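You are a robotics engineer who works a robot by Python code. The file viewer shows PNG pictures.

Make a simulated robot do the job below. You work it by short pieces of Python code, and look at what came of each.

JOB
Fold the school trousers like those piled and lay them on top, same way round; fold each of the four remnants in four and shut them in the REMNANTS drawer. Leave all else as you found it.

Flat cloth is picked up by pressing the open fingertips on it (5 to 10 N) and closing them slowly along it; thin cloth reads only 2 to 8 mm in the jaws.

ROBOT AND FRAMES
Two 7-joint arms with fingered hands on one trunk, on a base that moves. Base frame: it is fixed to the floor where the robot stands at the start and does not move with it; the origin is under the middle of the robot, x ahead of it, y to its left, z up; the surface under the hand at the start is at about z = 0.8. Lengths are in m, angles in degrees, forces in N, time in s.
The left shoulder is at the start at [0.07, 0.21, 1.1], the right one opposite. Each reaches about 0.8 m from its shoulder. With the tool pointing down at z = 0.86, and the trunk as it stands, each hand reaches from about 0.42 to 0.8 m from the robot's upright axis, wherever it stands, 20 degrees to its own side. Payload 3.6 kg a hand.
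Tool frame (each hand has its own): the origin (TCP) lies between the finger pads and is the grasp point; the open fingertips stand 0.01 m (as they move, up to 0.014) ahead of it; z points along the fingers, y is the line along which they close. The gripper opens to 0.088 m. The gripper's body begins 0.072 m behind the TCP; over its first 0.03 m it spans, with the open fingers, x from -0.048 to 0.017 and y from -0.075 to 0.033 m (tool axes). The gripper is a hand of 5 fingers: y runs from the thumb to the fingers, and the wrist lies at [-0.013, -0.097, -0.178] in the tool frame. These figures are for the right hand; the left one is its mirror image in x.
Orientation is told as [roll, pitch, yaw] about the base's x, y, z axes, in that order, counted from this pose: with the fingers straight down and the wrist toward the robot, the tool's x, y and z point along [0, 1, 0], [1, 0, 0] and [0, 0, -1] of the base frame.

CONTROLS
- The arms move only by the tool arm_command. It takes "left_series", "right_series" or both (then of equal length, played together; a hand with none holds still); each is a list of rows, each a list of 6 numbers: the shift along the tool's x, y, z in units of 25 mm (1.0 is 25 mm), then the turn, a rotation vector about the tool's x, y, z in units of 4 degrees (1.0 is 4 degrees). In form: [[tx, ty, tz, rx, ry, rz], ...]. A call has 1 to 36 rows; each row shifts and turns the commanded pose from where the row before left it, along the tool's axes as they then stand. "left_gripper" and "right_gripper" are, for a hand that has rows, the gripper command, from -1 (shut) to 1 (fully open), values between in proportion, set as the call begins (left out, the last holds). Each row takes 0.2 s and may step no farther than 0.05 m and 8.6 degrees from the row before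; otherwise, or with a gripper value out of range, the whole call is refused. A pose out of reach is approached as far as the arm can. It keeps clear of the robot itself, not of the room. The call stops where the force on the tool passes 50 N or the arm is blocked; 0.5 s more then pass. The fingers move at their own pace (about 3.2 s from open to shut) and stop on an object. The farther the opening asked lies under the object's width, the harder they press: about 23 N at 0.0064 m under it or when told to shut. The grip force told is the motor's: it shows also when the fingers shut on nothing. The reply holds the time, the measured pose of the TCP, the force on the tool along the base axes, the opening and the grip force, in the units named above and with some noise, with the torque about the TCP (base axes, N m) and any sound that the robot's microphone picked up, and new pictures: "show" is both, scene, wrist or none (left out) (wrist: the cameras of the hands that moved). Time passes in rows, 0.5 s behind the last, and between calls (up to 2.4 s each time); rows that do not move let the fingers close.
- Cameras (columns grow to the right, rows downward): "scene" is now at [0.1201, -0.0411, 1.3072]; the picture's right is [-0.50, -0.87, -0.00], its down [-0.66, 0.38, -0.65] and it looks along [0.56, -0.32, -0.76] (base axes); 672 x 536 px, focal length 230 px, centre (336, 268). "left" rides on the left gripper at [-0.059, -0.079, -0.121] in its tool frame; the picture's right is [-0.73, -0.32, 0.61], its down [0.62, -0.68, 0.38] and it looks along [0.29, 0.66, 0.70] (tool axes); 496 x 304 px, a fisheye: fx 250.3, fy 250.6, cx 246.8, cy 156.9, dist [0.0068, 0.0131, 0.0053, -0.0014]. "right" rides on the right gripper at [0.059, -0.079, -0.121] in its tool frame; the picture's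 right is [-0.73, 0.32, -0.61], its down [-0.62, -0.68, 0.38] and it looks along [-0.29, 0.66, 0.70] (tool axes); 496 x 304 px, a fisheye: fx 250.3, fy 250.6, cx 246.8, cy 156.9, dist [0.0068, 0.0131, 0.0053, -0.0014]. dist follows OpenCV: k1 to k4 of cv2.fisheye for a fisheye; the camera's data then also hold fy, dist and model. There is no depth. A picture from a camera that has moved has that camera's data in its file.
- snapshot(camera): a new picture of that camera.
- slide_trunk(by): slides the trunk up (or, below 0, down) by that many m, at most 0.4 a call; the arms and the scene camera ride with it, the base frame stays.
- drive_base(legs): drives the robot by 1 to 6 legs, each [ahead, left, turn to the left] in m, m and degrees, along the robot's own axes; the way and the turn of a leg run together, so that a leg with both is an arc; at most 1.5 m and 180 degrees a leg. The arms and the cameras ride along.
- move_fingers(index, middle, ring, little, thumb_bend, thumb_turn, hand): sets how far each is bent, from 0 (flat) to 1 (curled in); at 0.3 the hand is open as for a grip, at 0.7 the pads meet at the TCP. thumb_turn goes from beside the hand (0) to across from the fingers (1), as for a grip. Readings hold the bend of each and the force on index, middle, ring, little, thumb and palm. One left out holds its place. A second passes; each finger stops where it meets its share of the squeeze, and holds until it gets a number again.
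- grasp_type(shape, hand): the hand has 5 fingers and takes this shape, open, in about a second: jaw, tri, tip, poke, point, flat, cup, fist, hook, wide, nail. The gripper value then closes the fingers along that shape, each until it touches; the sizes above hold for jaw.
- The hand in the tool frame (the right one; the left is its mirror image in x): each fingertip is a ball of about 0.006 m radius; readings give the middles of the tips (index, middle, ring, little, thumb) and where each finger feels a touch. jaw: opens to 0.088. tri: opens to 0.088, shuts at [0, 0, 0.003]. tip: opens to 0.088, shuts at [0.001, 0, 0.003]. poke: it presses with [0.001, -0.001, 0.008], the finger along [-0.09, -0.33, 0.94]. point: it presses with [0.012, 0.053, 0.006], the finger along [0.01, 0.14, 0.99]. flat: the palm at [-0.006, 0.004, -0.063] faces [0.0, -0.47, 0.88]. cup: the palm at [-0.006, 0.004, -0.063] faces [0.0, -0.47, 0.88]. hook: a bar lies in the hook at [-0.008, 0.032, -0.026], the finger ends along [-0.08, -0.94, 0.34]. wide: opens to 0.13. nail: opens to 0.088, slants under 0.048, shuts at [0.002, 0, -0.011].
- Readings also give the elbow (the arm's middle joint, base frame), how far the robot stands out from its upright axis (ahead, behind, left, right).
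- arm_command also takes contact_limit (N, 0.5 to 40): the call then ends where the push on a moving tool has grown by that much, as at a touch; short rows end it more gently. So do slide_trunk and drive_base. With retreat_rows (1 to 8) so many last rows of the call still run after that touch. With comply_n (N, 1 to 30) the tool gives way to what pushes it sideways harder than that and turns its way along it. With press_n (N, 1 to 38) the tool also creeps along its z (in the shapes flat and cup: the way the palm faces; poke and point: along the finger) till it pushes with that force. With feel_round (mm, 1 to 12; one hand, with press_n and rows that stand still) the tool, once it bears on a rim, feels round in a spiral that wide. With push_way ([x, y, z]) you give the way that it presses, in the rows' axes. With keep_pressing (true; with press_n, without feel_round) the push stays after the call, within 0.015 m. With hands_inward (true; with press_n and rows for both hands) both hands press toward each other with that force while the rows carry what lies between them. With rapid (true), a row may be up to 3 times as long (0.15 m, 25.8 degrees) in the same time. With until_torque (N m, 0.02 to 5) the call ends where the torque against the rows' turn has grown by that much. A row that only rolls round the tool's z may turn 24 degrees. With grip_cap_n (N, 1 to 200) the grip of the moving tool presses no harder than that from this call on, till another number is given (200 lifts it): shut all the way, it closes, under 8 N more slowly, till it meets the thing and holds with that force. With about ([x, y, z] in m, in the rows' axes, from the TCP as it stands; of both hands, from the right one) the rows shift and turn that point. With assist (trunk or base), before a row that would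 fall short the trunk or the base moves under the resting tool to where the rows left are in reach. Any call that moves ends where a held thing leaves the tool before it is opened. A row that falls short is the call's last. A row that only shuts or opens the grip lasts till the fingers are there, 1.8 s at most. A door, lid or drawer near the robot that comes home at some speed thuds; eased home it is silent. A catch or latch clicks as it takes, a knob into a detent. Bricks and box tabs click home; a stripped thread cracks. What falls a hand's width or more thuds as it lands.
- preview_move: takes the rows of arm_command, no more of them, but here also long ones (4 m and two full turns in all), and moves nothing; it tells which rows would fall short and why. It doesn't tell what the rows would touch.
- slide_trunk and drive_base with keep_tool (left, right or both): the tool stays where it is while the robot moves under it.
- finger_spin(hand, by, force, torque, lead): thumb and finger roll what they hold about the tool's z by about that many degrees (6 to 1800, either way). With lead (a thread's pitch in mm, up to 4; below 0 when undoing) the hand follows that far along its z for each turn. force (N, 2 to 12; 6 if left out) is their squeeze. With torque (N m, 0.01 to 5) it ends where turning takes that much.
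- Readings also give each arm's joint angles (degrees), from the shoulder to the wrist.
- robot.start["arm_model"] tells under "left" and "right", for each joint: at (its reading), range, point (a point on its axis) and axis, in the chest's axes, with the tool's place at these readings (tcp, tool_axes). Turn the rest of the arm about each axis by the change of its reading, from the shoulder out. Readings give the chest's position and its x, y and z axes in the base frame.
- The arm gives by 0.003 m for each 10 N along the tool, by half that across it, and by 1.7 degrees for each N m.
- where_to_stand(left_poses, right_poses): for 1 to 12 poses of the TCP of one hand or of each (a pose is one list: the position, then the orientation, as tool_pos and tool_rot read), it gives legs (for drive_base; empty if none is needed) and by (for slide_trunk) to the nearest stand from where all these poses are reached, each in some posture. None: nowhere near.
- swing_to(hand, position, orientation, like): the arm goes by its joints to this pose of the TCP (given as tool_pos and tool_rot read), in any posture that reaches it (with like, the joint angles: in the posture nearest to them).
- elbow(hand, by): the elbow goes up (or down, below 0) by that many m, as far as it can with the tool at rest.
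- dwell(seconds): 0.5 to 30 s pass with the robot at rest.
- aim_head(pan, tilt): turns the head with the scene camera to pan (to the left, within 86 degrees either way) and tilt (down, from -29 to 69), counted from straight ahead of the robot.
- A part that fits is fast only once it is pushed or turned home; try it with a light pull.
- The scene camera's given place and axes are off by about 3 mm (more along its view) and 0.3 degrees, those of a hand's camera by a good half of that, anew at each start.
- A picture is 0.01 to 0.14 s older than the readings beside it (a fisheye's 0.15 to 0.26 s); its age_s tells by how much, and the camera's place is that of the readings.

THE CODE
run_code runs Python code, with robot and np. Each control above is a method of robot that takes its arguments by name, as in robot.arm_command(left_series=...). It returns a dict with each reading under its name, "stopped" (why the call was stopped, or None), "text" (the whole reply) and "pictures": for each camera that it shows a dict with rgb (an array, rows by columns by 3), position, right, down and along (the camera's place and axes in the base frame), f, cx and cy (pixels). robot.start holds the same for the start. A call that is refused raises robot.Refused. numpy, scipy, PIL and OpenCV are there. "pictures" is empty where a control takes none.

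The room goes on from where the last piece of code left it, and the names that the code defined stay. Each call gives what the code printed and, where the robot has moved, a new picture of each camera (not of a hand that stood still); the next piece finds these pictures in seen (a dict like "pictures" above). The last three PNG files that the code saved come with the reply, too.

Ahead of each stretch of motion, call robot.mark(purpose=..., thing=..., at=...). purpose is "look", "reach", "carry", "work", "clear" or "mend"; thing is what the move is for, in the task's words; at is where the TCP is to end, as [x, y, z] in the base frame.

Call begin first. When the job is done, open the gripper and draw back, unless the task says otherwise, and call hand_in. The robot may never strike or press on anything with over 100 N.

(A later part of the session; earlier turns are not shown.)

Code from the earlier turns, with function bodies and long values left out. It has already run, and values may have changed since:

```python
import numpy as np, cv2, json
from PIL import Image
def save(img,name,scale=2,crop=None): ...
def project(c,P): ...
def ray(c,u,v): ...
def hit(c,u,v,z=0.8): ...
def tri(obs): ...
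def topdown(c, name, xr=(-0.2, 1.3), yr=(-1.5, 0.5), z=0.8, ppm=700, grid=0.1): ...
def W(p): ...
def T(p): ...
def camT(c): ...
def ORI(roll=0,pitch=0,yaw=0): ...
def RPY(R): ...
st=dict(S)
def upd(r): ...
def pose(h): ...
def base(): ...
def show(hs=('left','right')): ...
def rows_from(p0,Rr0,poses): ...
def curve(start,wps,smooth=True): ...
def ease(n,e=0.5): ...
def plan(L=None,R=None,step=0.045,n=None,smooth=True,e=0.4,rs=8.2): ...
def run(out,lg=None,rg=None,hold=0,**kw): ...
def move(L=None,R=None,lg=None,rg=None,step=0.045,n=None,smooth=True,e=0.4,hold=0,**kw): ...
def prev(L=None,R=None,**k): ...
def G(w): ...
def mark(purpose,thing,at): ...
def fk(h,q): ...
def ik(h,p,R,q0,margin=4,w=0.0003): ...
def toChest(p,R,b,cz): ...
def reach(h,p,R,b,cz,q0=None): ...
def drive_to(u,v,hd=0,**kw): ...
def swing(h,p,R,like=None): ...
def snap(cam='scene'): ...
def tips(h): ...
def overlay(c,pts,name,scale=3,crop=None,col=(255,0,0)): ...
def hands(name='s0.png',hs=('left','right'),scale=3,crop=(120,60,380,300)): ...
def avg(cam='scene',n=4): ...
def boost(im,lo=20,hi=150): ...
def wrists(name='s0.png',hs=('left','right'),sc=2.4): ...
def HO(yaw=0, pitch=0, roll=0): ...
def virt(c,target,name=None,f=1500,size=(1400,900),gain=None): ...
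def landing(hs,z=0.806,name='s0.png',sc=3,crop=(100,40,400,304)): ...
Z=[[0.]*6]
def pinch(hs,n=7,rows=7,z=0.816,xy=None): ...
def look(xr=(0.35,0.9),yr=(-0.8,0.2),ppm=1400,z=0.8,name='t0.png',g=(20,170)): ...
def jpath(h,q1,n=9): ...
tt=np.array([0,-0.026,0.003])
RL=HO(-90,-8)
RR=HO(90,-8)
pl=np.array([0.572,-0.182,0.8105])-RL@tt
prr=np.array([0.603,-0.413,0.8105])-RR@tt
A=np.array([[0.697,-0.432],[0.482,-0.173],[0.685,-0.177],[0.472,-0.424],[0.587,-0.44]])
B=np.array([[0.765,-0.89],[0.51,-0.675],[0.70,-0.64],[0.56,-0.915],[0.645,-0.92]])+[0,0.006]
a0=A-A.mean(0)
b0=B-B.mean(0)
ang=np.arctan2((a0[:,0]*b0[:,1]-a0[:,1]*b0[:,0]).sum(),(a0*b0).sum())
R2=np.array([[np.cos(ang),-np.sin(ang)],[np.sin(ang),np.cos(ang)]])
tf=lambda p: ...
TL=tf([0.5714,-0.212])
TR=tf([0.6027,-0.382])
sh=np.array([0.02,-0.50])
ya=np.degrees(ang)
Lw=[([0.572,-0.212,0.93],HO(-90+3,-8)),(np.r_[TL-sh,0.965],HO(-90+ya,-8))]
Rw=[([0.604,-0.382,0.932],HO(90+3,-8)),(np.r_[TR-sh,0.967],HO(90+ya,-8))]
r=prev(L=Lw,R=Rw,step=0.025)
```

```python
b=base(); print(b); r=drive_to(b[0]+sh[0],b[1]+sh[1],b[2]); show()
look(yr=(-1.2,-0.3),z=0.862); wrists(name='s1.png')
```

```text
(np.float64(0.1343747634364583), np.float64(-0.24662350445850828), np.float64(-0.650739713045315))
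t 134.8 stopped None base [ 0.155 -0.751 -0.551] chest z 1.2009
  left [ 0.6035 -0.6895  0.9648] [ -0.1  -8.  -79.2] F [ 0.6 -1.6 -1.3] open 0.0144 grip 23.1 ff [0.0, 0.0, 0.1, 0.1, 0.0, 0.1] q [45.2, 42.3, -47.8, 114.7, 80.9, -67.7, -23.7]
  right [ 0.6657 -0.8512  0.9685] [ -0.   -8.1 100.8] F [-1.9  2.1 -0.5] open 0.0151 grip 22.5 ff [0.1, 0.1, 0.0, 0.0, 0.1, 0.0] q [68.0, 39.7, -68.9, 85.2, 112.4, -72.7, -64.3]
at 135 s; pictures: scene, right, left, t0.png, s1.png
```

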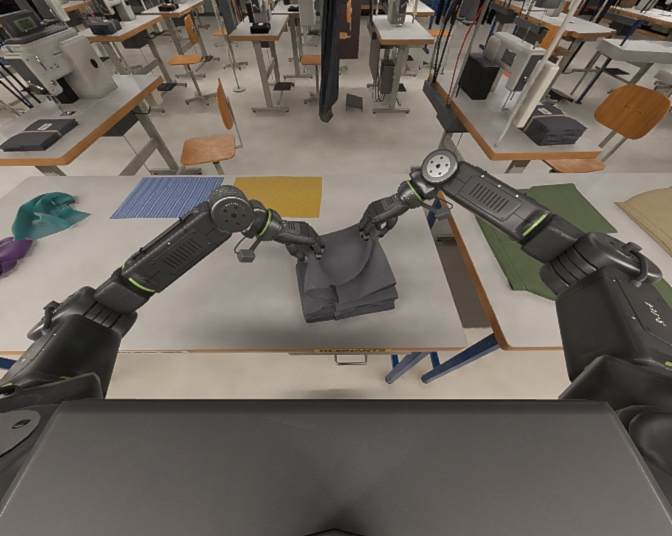

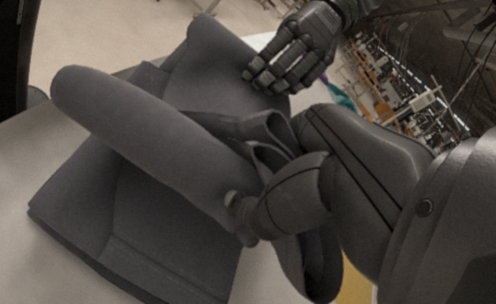

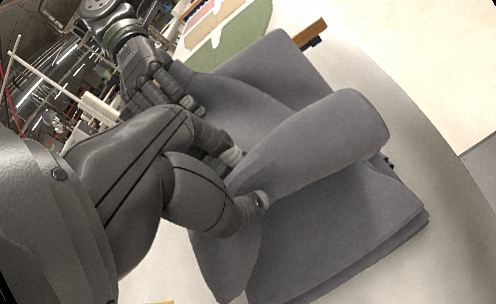

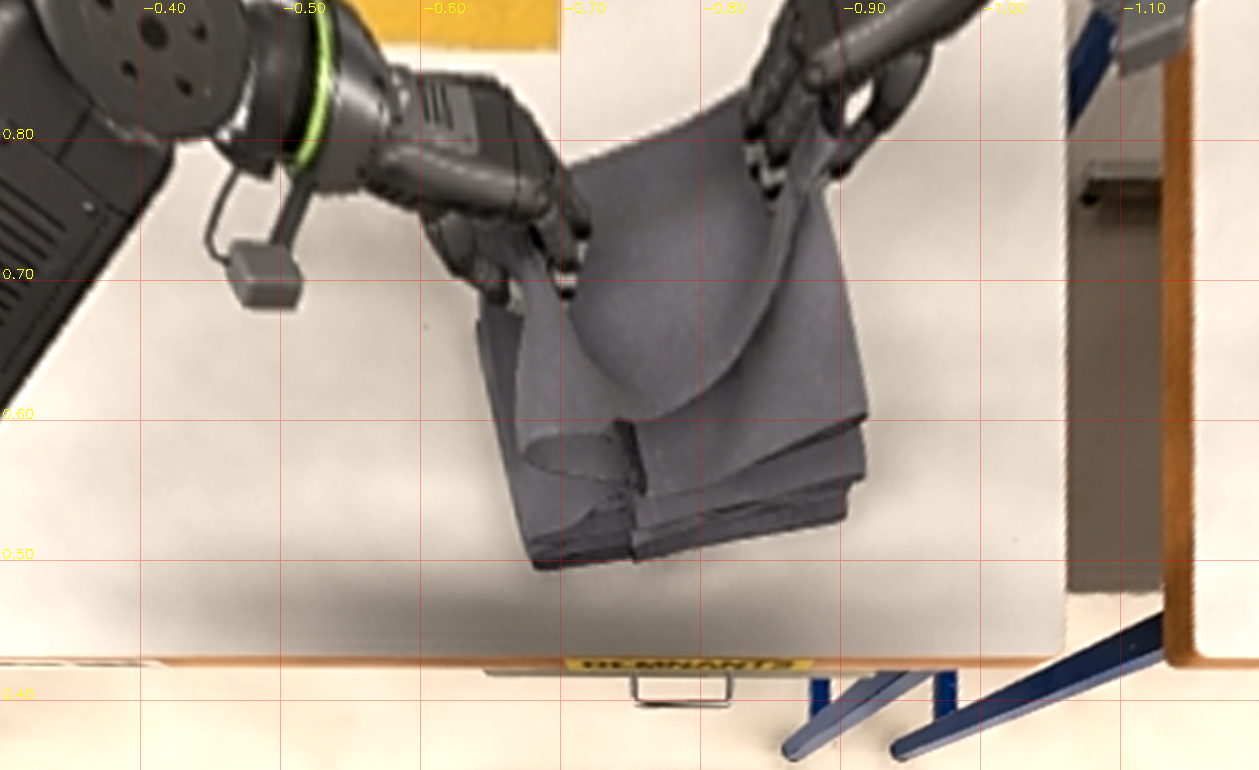

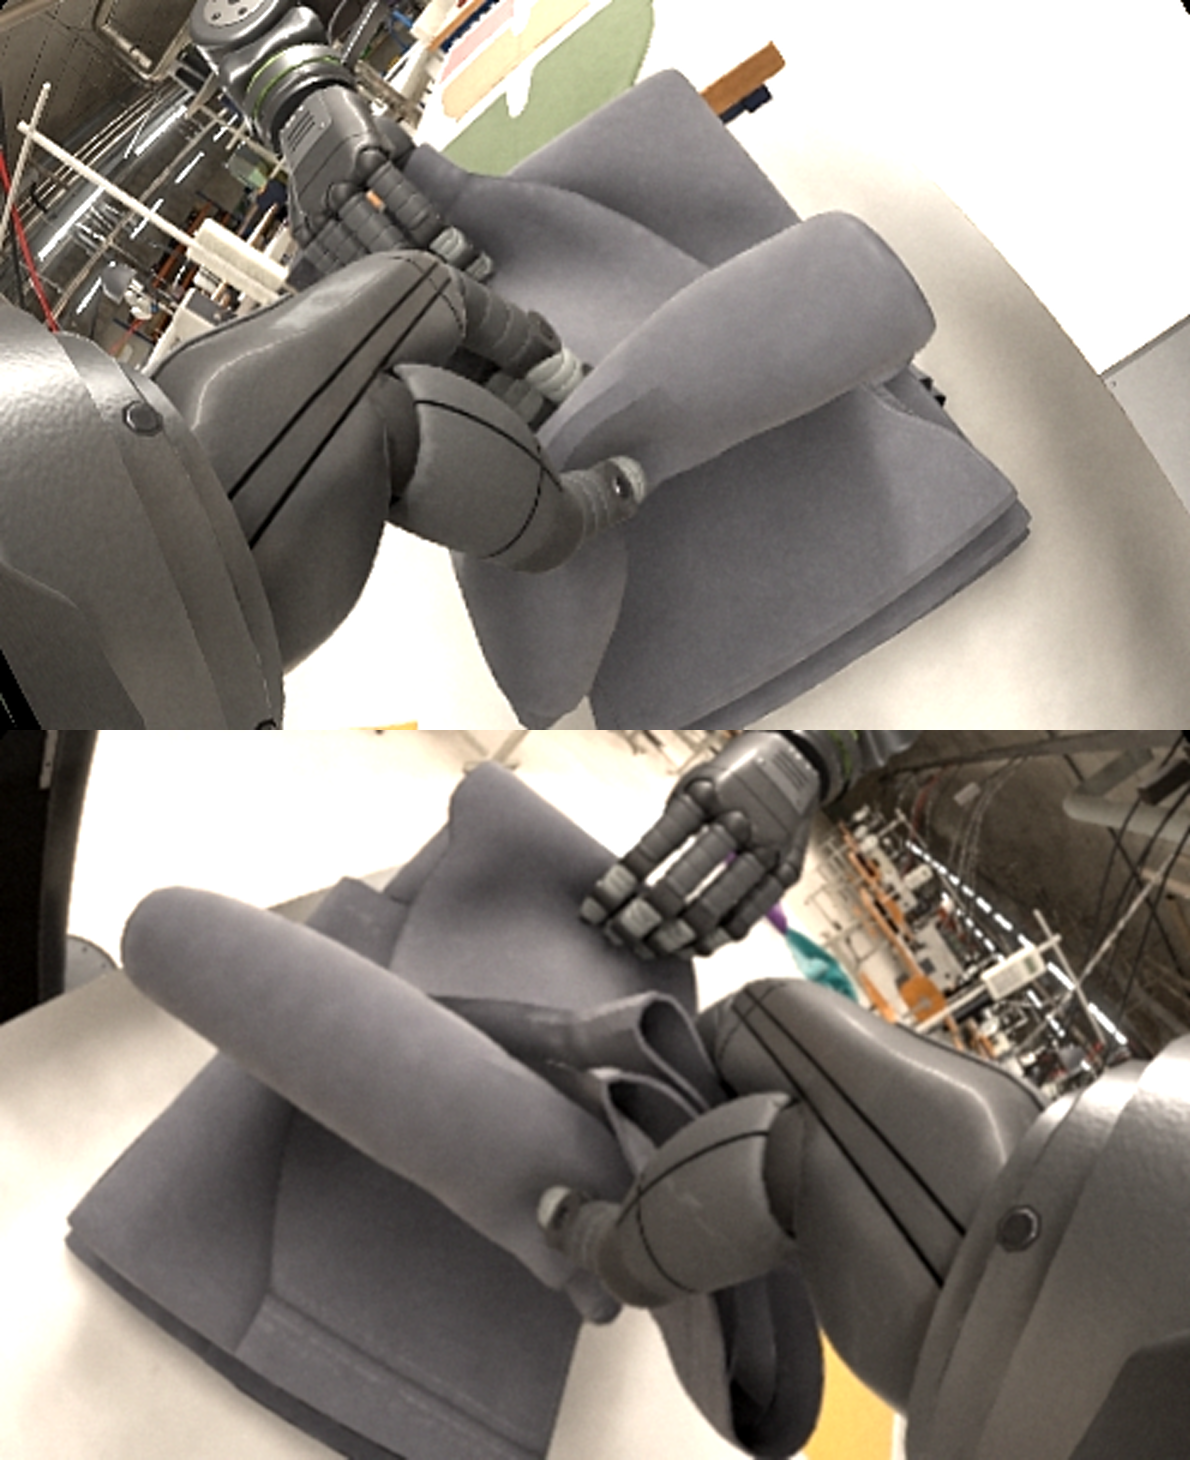

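```python
cl=avg('left'); cr=avg('right')
print(np.round(hit(cl,1015/2.4,490/2.4,0.858),3),[np.round(hit(cr,u/2.4,(v-730)/2.4,0.862),3) for u,v in ((68,1220),(238,1352),(550,1452))])
Lw=[([0.602,-0.693,0.888],None)]; Rw=[([0.6645,-0.855,0.89],None)]
r=move(L=Lw,R=Rw,step=0.015,contact_limit=6); show()
look(yr=(-1.2,-0.3),z=0.88); wrists(name='s1.png')
```

```text
[ 0.509 -0.683  0.858] [array([ 0.56 , -0.923,  0.862]), array([ 0.631, -0.909,  0.862]), array([ 0.753, -0.857,  0.862])]
STOP stopped in row 7 (left hand): the force on the tool changed by as much as was asked; the commanded pose now lies on the row's line, as far along as the tool got
t 139.1 stopped stopped in row 7 (left hand): the force on the tool changed by as much as was asked; the commanded pose now lies on the row's line, as far along as the tool got base [ 0.155 -0.751 -0.551] chest z 1.2008
  left [ 0.6021 -0.6945  0.8931] [  0.   -8.1 -79.2] F [ 0.2 -0.   2.5] open 0.0146 grip 23.5 ff [0.0, 0.0, 0.1, 0.0, 0.0, 0.0] q [38.1, 41.0, -51.0, 109.7, 76.4, -60.7, -30.6]
  right [ 0.6646 -0.8559  0.8936] [ -0.   -8.2 100.8] F [-0.2  0.2  3.4] open 0.0153 grip 23.2 ff [0.0, 0.0, 0.1, 0.0, 0.0, 0.0] q [62.8, 38.4, -73.4, 79.9, 112.3, -67.0, -72.9]
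at 139 s; pictures: scene, right, left, t0.png, s1.png
```

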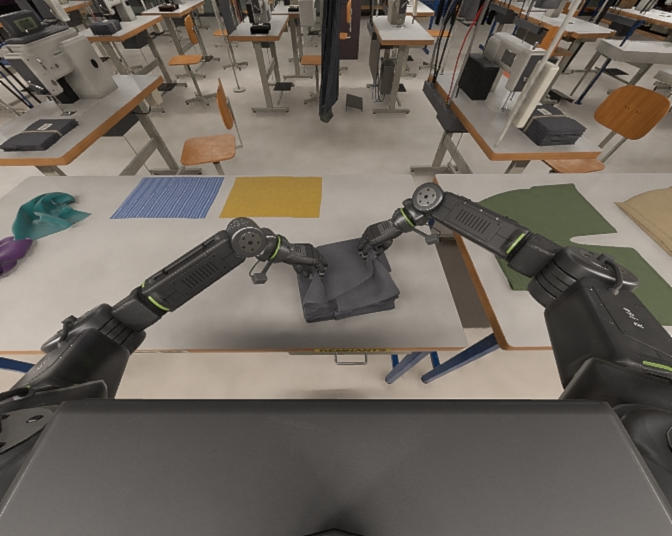

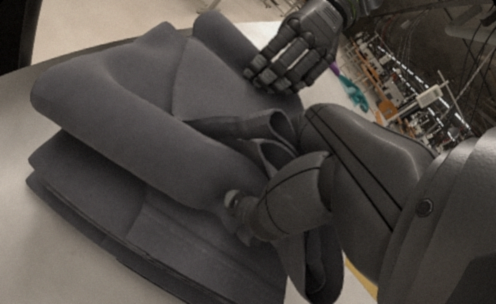

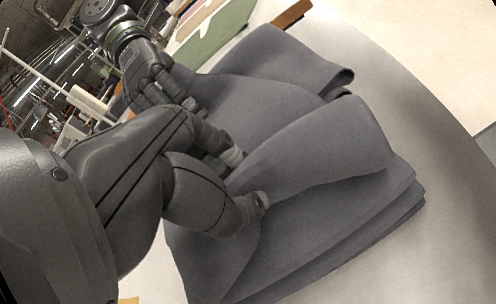

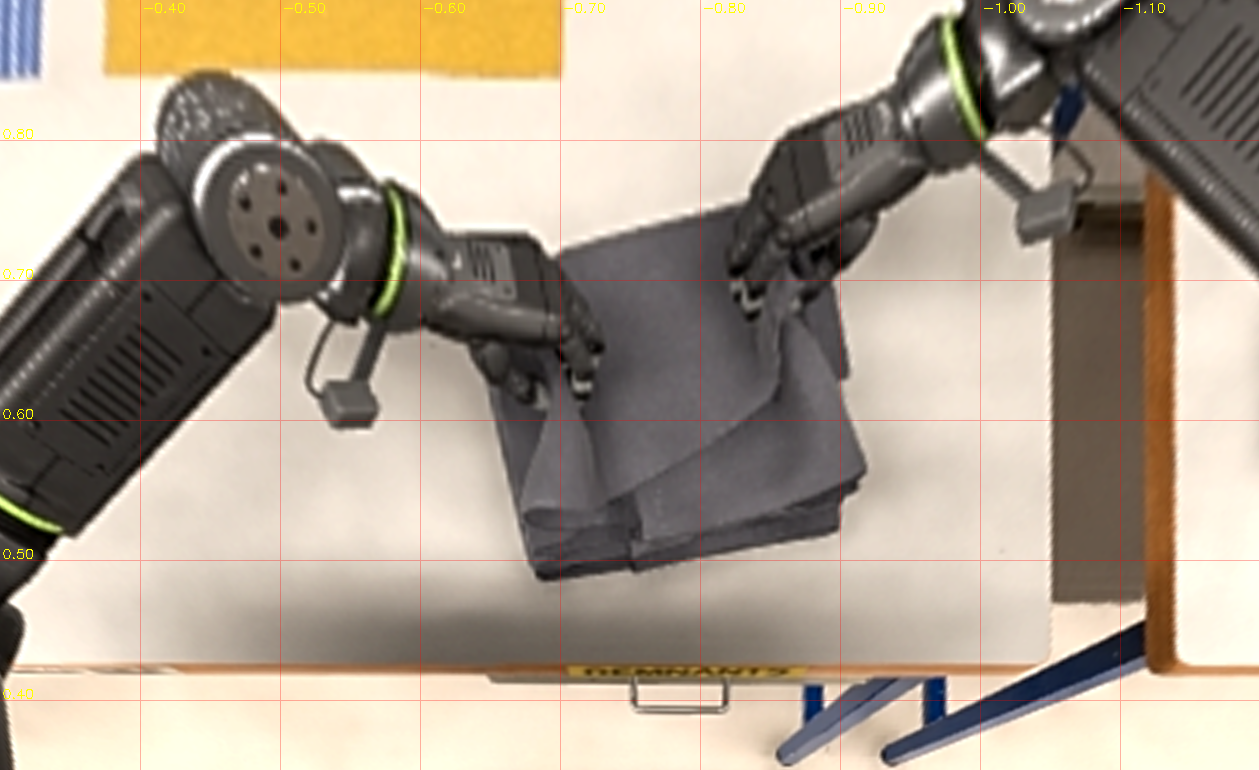

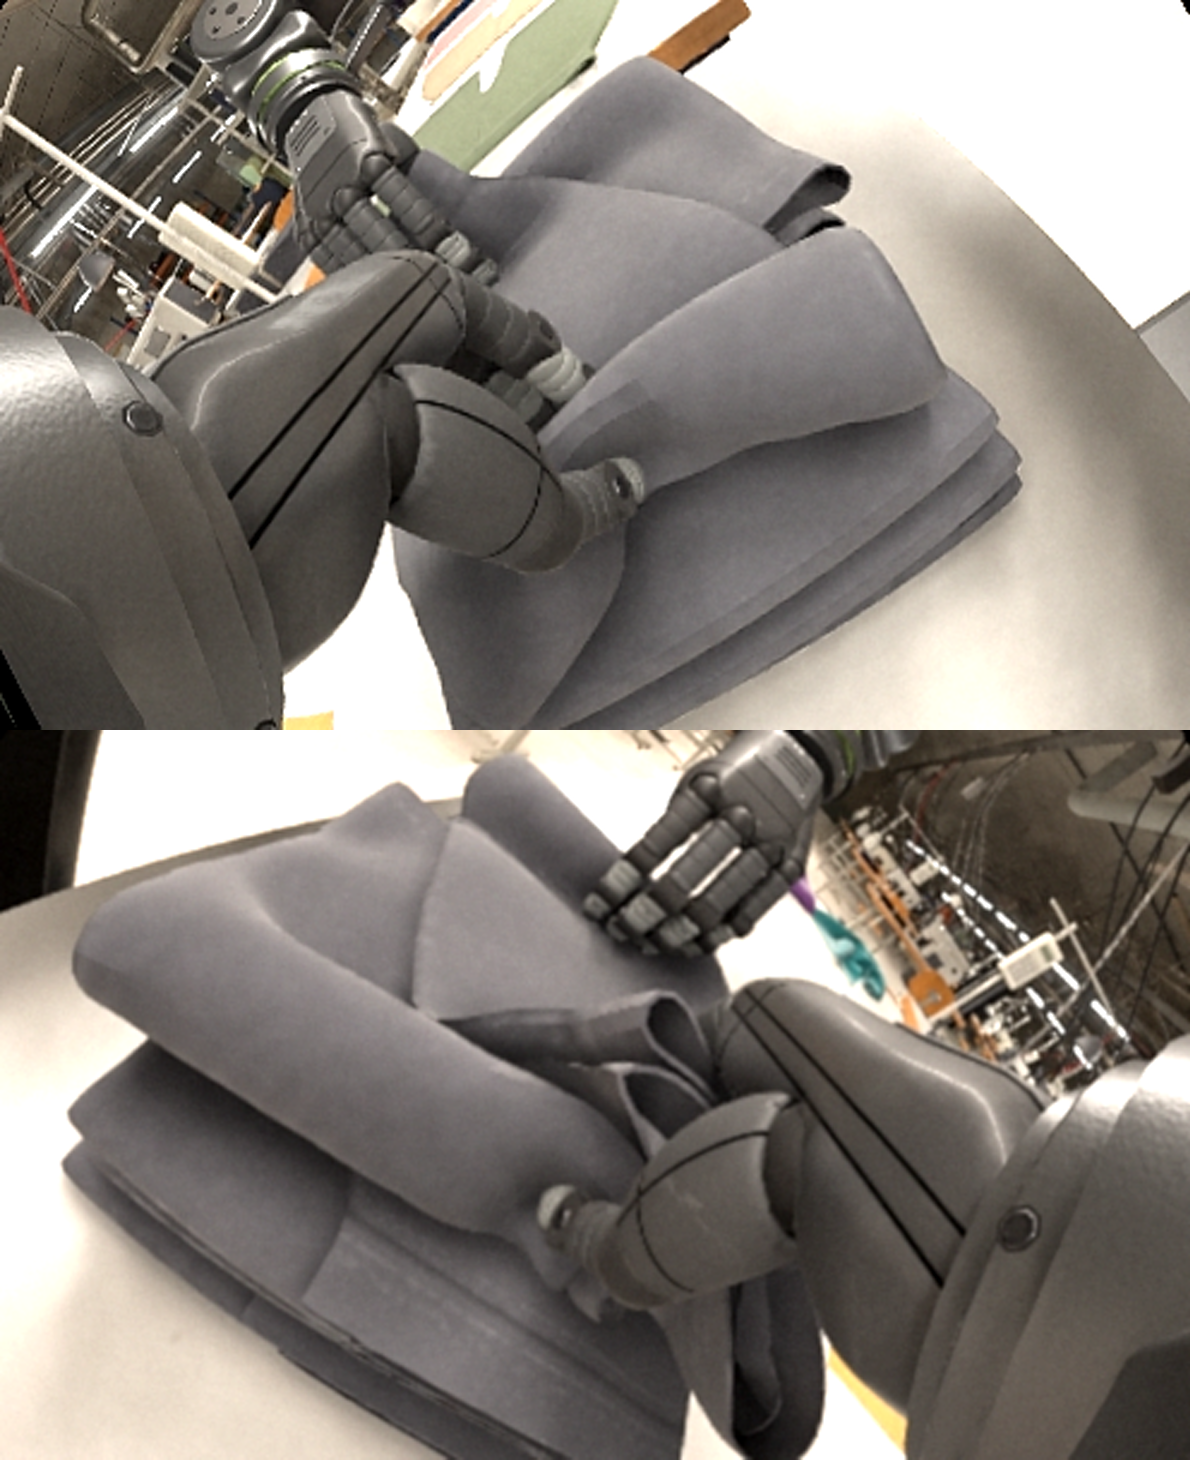

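```python
e=np.array([np.sin(ang),-np.cos(ang),0])   # along the packet, to the right
pl,prr=pose('left')[0],pose('right')[0]
mark('clear','school trousers',prr+e*0.1+[0,0,0.05])
up=np.array([0,0,1.])
move(L=[(pl-e*0.002+up*0.005,None)],R=[(prr+e*0.002+up*0.005,None)],n=2,lg=G(0.05),rg=G(0.05))
move(L=[(pl-e*0.02+up*0.012,None),(pl-e*0.07+up*0.016,None),(pl-e*0.10+up*0.05,None)],R=[(prr+e*0.02+up*0.014,None),(prr+e*0.085+up*0.018,None),(prr+e*0.11+up*0.05,None)],step=0.018,hold=1)
show(); look(yr=(-1.2,-0.3),z=0.885); wrists(name='s1.png')
```

```text
t 142.7 stopped None base [ 0.155 -0.751 -0.551] chest z 1.2014
  left [ 0.5832 -0.5966  0.9429] [  0.   -8.  -79.2] F [ 0.1  0.3 -0.2] open 0.0518 grip 0.0 ff [0.0, 0.0, 0.0, 0.0, 0.1, 0.0] q [34.9, 58.7, -41.1, 116.8, 93.0, -62.6, -38.7]
  right [ 0.6855 -0.9647  0.9437] [ -0.   -8.2 100.8] F [-0.6  0.3  0. ] open 0.0499 grip 0.0 ff [0.0, 0.0, 0.1, 0.1, 0.1, 0.0] q [75.3, 47.7, -83.3, 72.1, 127.3, -75.7, -85.9]
at 143 s; pictures: scene, right, left, t0.png, s1.png
```

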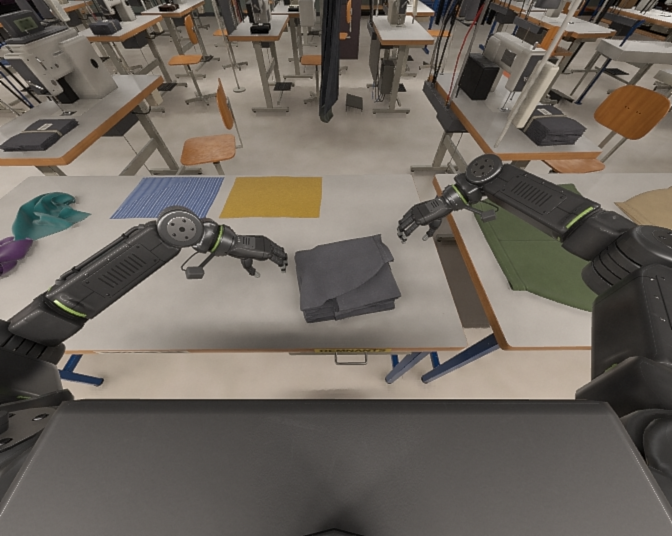

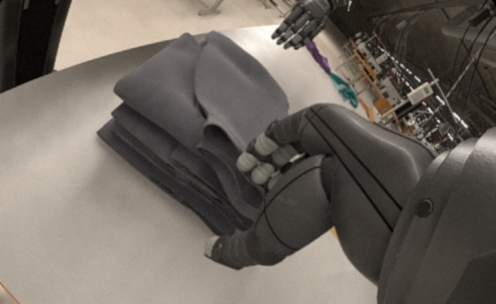

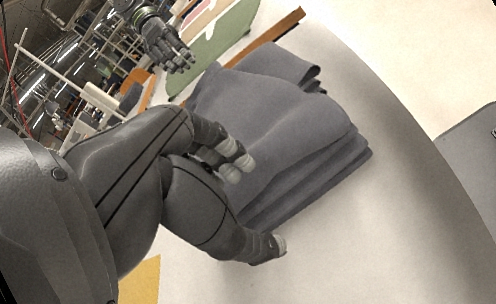

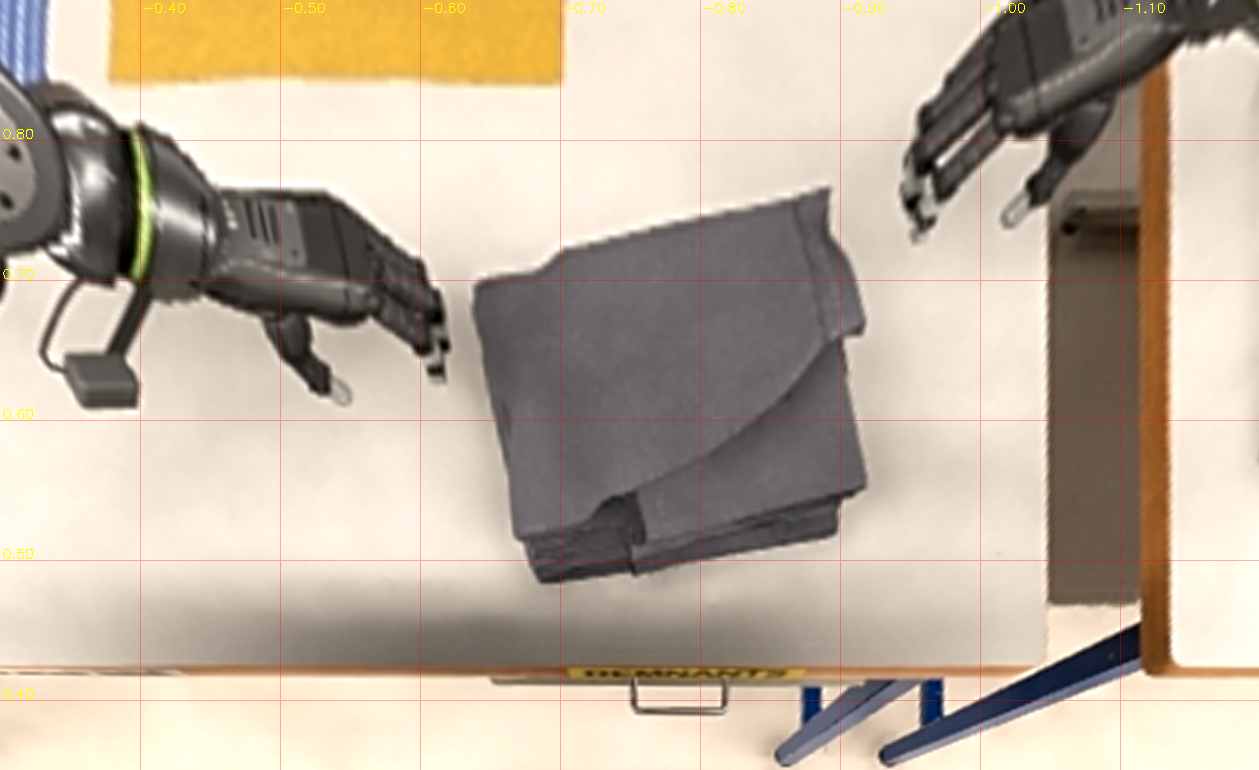

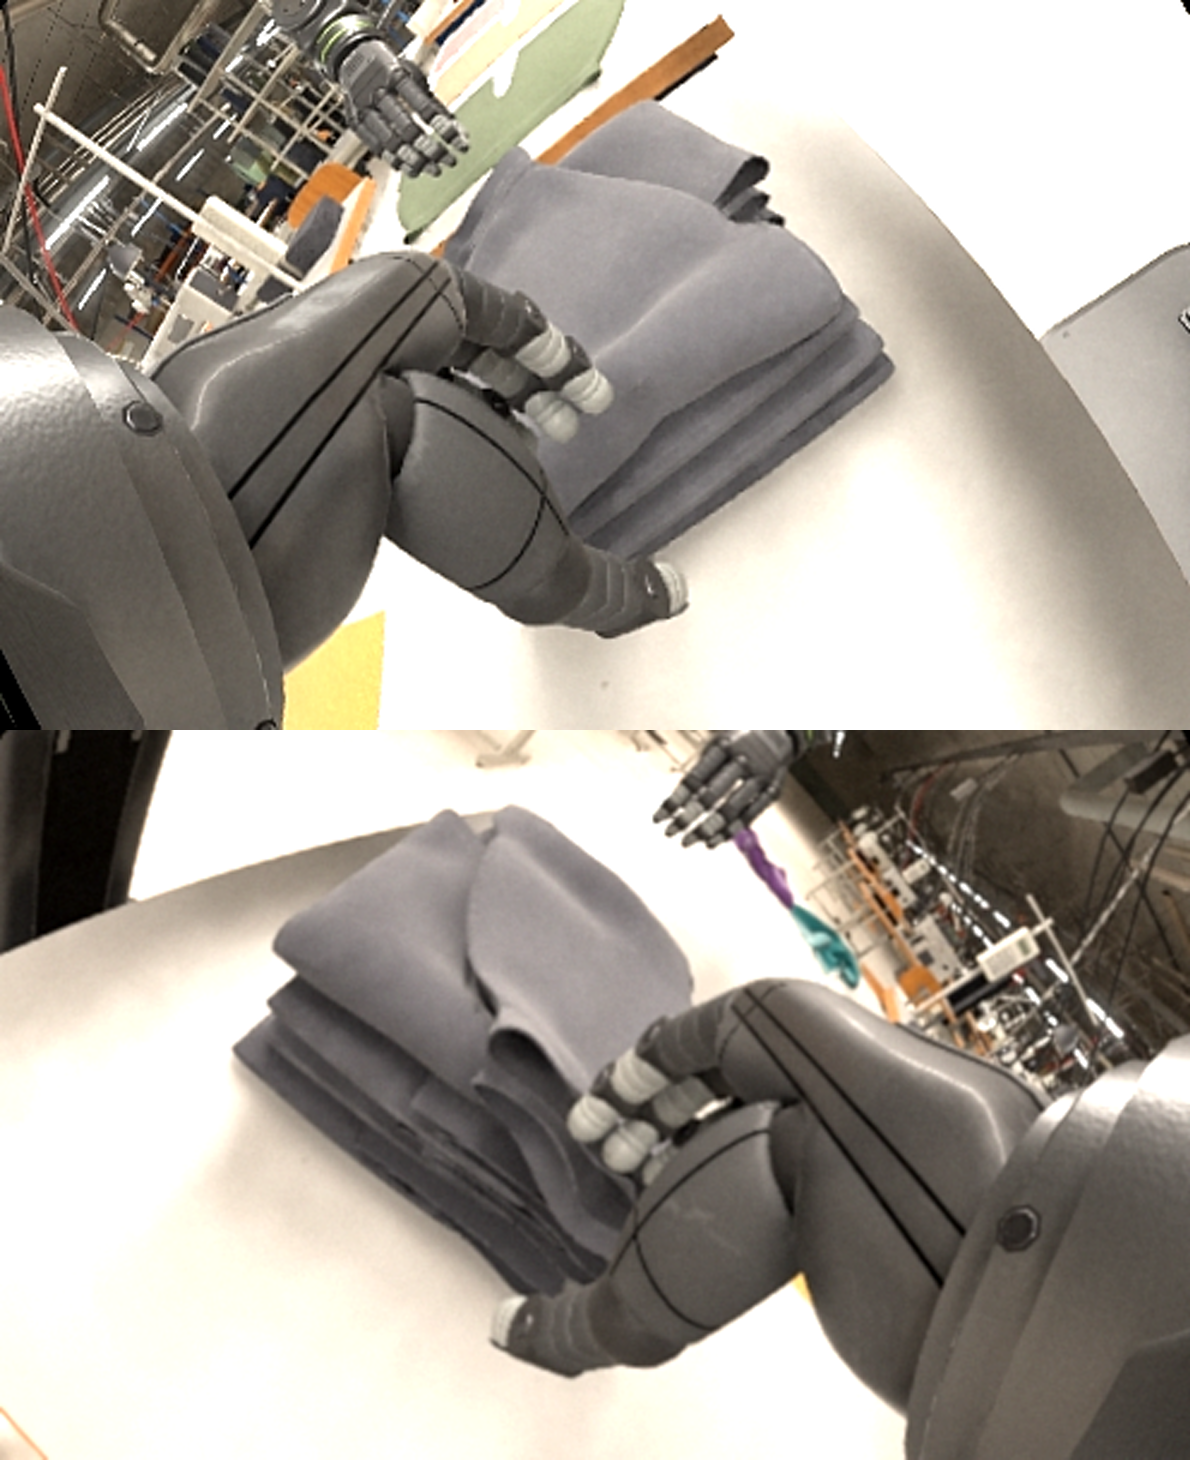

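```python
cs=avg(); cl=avg('left'); cr=avg('right')
a=virt(cr,[0.62,-0.88,0.87],None,f=900,size=(900,600),gain=(0,130))['rgb']
b=virt(cl,[0.62,-0.75,0.87],None,f=900,size=(900,600),gain=(10,190))['rgb']
Image.fromarray(np.hstack([b,a])).save('s0.png')
save(boost(cs['rgb'],20,170),'s1.png',7,(270,220,470,395))
print(tri([(cr,497/2.4,(1018-730)/2.4),(cl,525/2.4,150/2.4)]))
```

```text
(array([ 0.63184083, -0.89979319,  0.9206329 ]), [array([1. , 0.6]), array([ 0.5, -0.3])])
at 143 s; pictures: s0.png, s1.png
```

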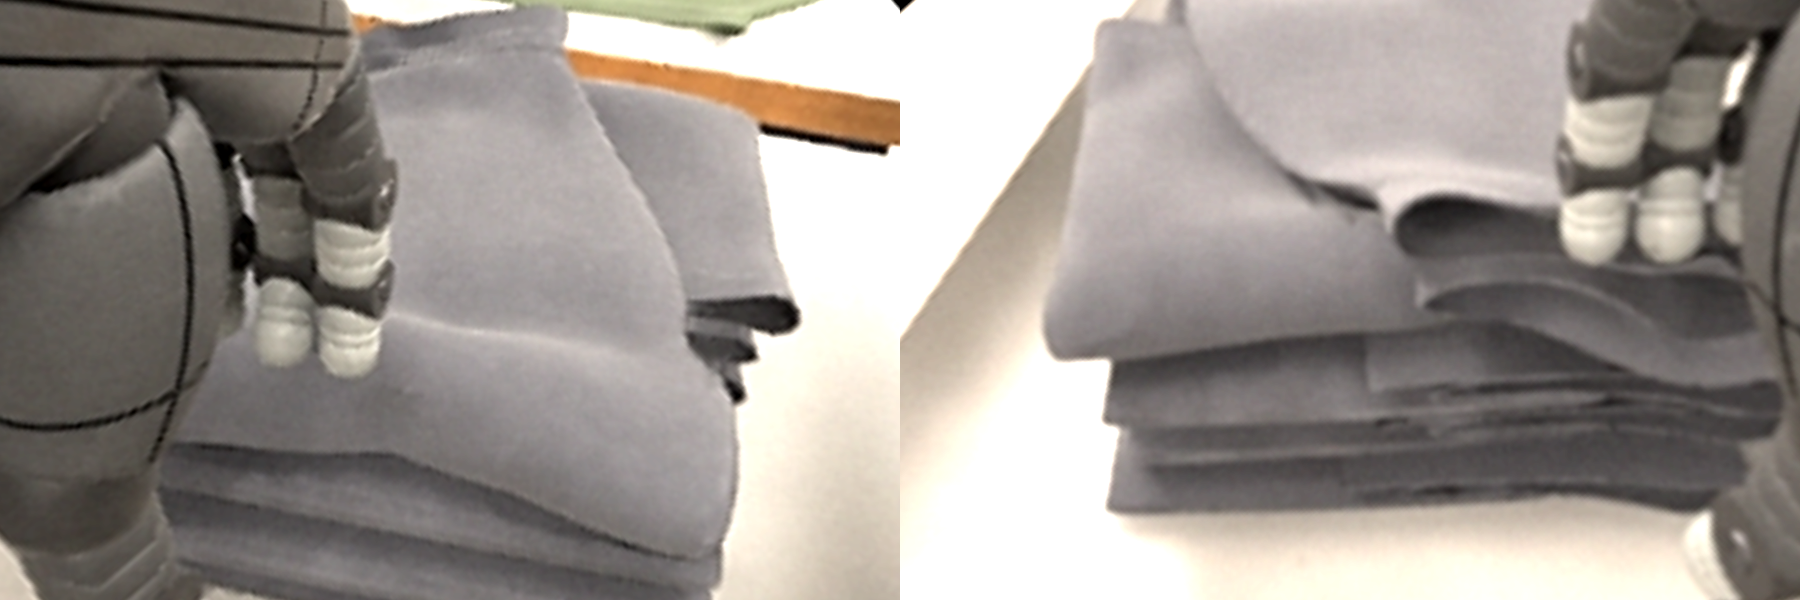

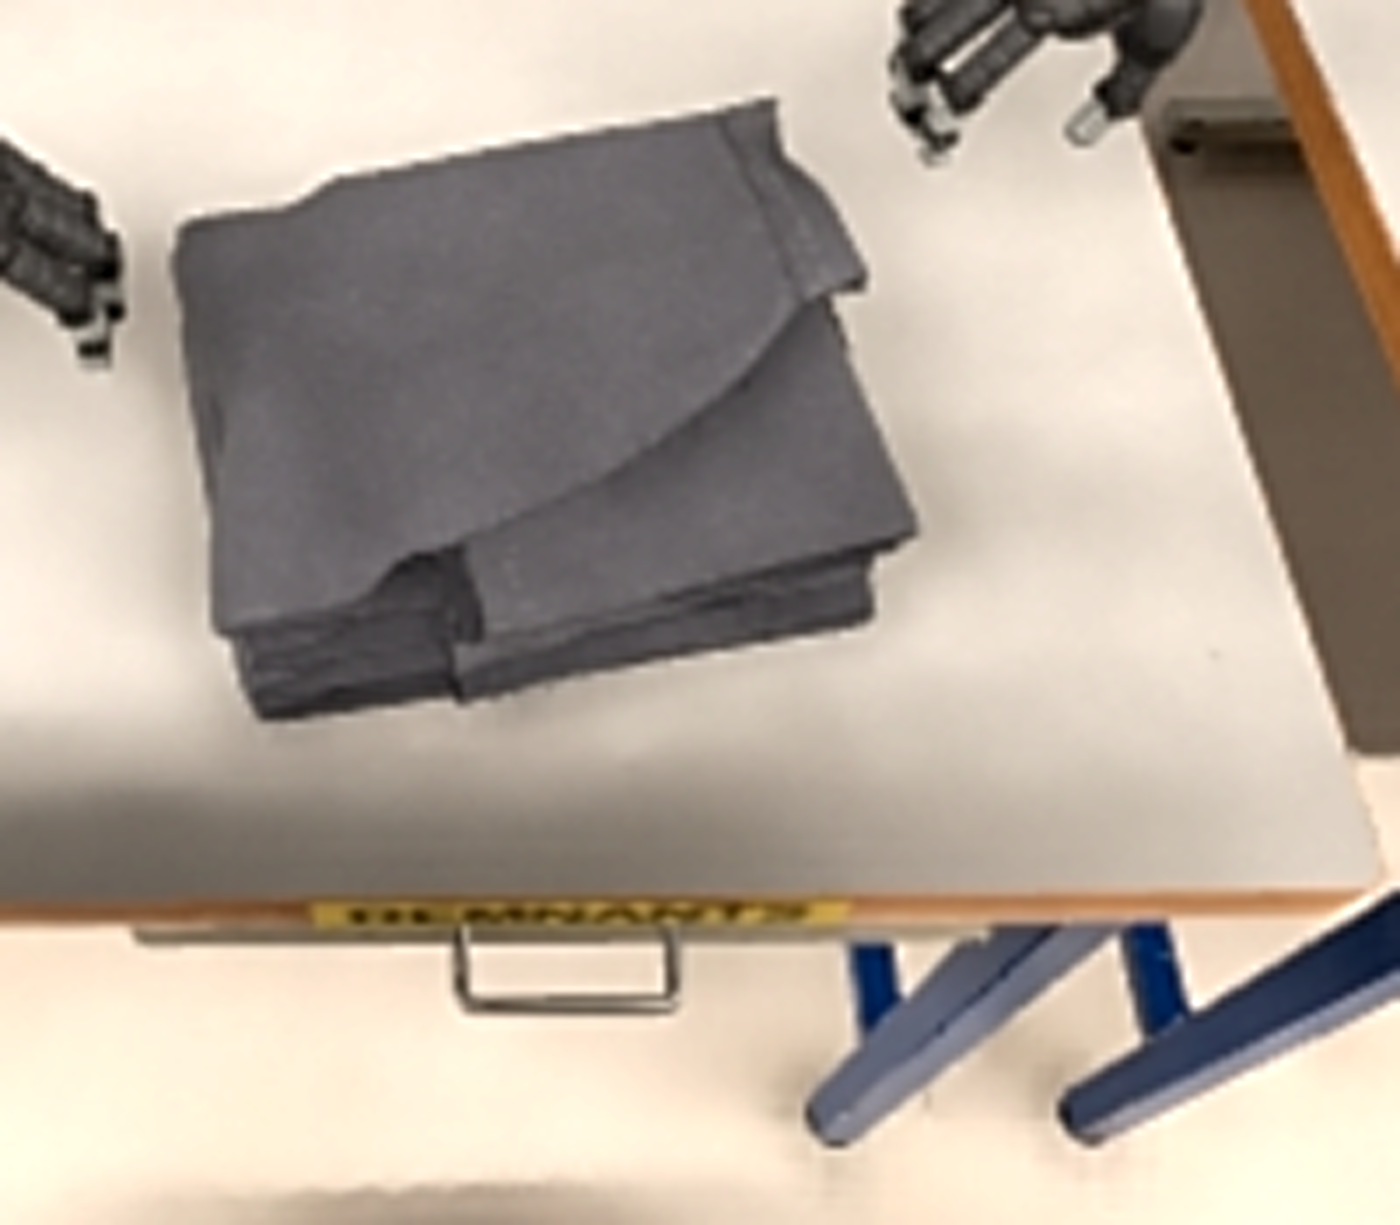

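```python
mark('work','school trousers',[0.66,-0.915,0.89])
Rr=HO(90+ya,0)
move(R=[([0.668,-0.925,0.95],Rr),([0.664,-0.918,0.915],Rr)],step=0.03)
print(np.round(tips('right'),3))
move(R=[([0.664,-0.918,0.884],Rr)],step=0.012,contact_limit=4); show(('right',))
mark('clear','school trousers',[0.68,-0.94,0.97])
move(R=[([0.668,-0.925,0.94],None),([0.67,-0.96,0.97],HO(80,-8))],step=0.035,hold=1)
cl=avg('left'); cr=avg('right')
a=virt(cr,[0.62,-0.88,0.87],None,f=900,size=(900,600),gain=(0,130))['rgb']
b=virt(cl,[0.62,-0.78,0.88],None,f=900,size=(900,600),gain=(10,190))['rgb']
Image.fromarray(np.hstack([b,a])).save('s0.png')
cs=look(xr=(0.4,1.3),yr=(-1.0,0.2),ppm=1100)
```

```text
[[ 0.654 -0.887  0.912]
 [ 0.668 -0.885  0.912]
 [ 0.681 -0.883  0.915]
 [ 0.693 -0.878  0.925]
 [ 0.67  -0.949  0.912]]
STOP stopped in row 4 (right hand): the force on the tool changed by as much as was asked; the commanded pose now lies on the row's line, as far along as the tool got
t 146.2 stopped stopped in row 4 (right hand): the force on the tool changed by as much as was asked; the commanded pose now lies on the row's line, as far along as the tool got base [ 0.155 -0.751 -0.551] chest z 1.2008
  right [ 0.664  -0.9178  0.8964] [ 1.000e-01 -1.000e-01  1.008e+02] F [-0.4 -0.6  1.3] open 0.049 grip 0.1 ff [0.0, 0.1, 0.0, 0.1, 0.0, 0.0] q [74.2, 45.2, -88.6, 82.4, 116.5, -65.1, -75.0]
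at 148 s; pictures: scene, right, s0.png, t0.png
```

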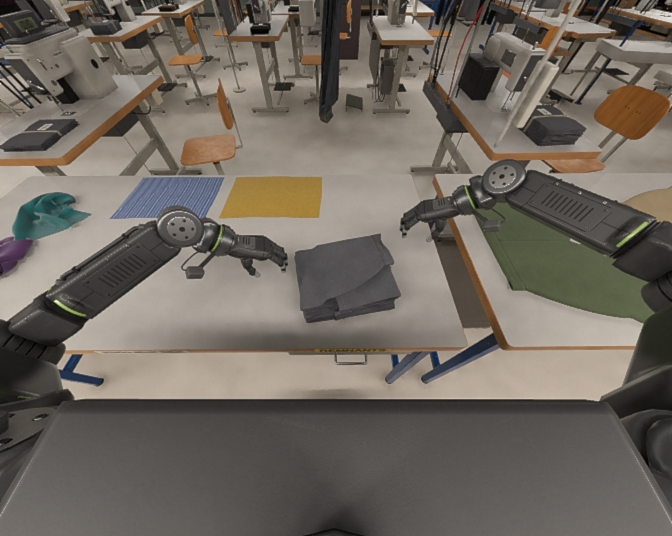

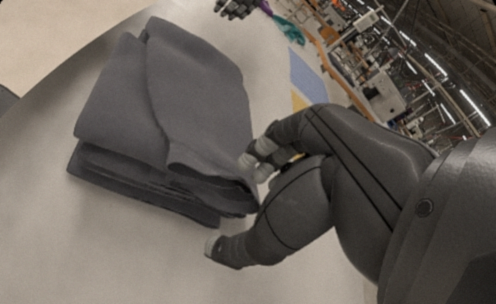

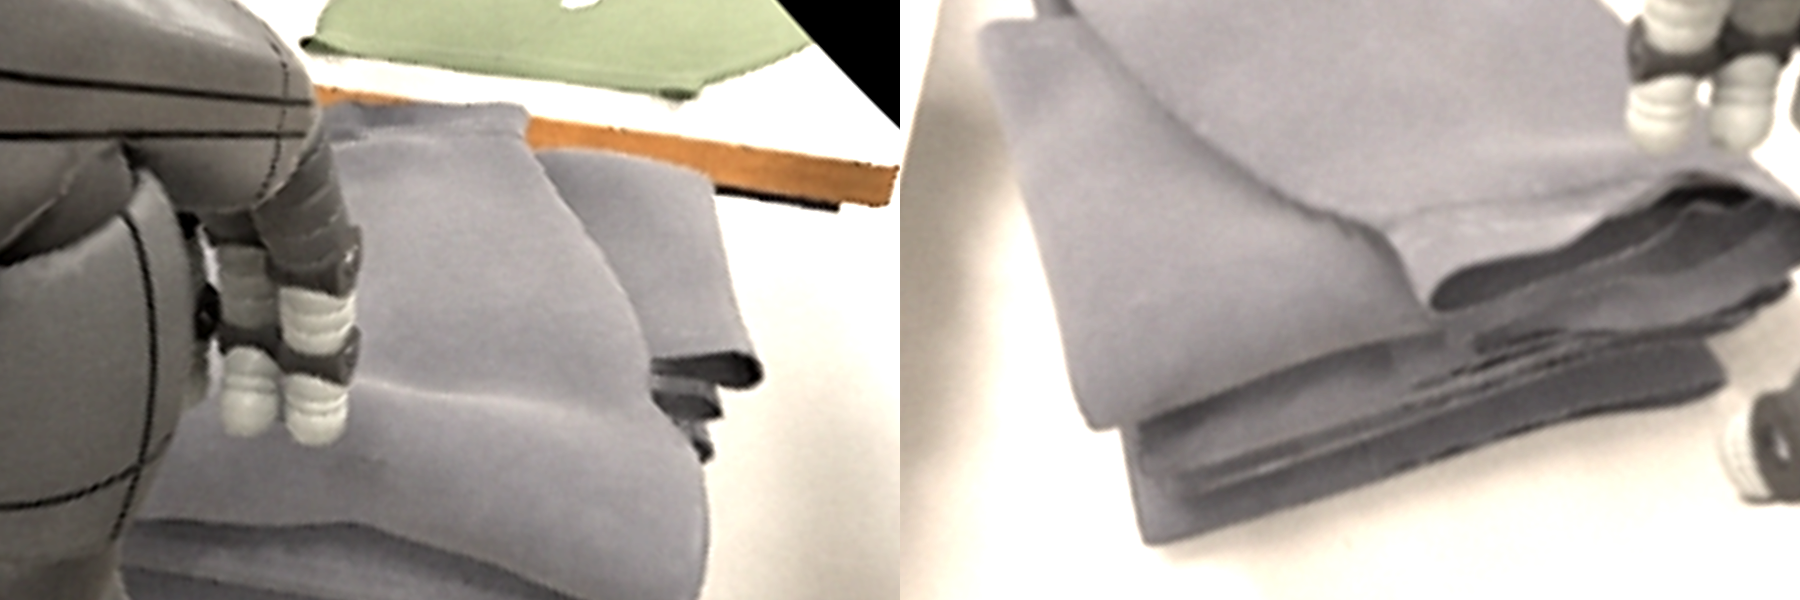

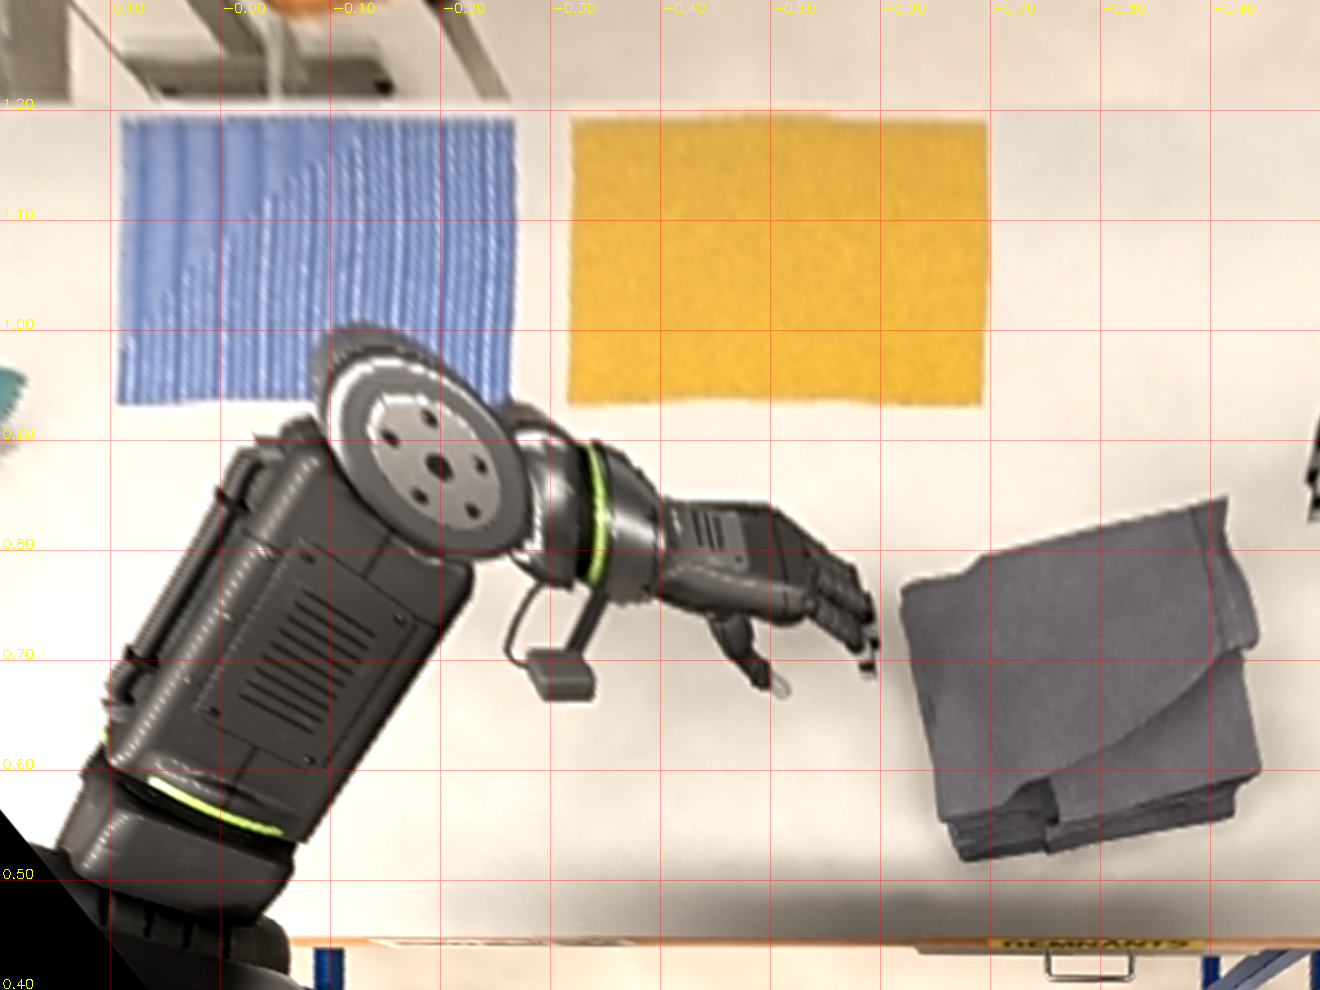

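```python
def rel(x,y,z):
    b=base(); a=np.radians(b[2]); return [b[0]+x*np.cos(a)-y*np.sin(a),b[1]+x*np.sin(a)+y*np.cos(a),z]
mark('reach','blue striped remnant',[0.954,-0.243,0.812])
Lw=[(rel(0.58,0.16,0.96),HO(0,-15))]; Rw=[(rel(0.58,-0.16,0.97),HO(0,-15))]
r=prev(L=Lw,R=Rw)
if 'every row' in r['text']:
    move(L=Lw,R=Rw,lg=G(0.03),rg=G(0.03))
    drive_to(0.275,-0.087,0); show()
    cs=look(xr=(0.4,1.3),yr=(-0.7,0.6),ppm=1100); wrists()
```

```text
12 rows: every row is in reach
left fingertips at the last pose, as now bent (base frame): [[0.503, -0.835, 0.964], [0.508, -0.822, 0.964], [0.512, -0.809, 0.967], [0.516, -0.796, 0.978], [0.448, -0.809, 0.949]]
right fingertips at the last pose, as now bent (base frame): [[0.389, -1.123, 0.975], [0.384, -1.136, 0.975], [0.379, -1.149, 0.978], [0.374, -1.16, 0.988], [0.33, -1.106, 0.96]]
t 154.6 stopped None base [ 0.274 -0.091  0.449] chest z 1.2015
  left [0.8506 0.0708 0.9603] [  0.1 -15.1   0.9] F [-0.5 -0.6  0.3] open 0.0283 grip 0.1 ff [0.1, 0.1, 0.0, 0.0, 0.1, 0.0] q [36.9, 34.2, -39.9, 112.4, 14.3, -78.4, 46.3]
  right [ 0.8531 -0.2496  0.9696] [ -0.1 -15.    1. ] F [ 0.2  0.4 -0.2] open 0.0302 grip 0.0 ff [0.0, 0.0, 0.0, 0.0, 0.1, 0.0] q [74.1, 48.9, -86.3, 112.9, 27.1, -67.3, 75.8]
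at 155 s; pictures: scene, right, left, t0.png, s0.png
```

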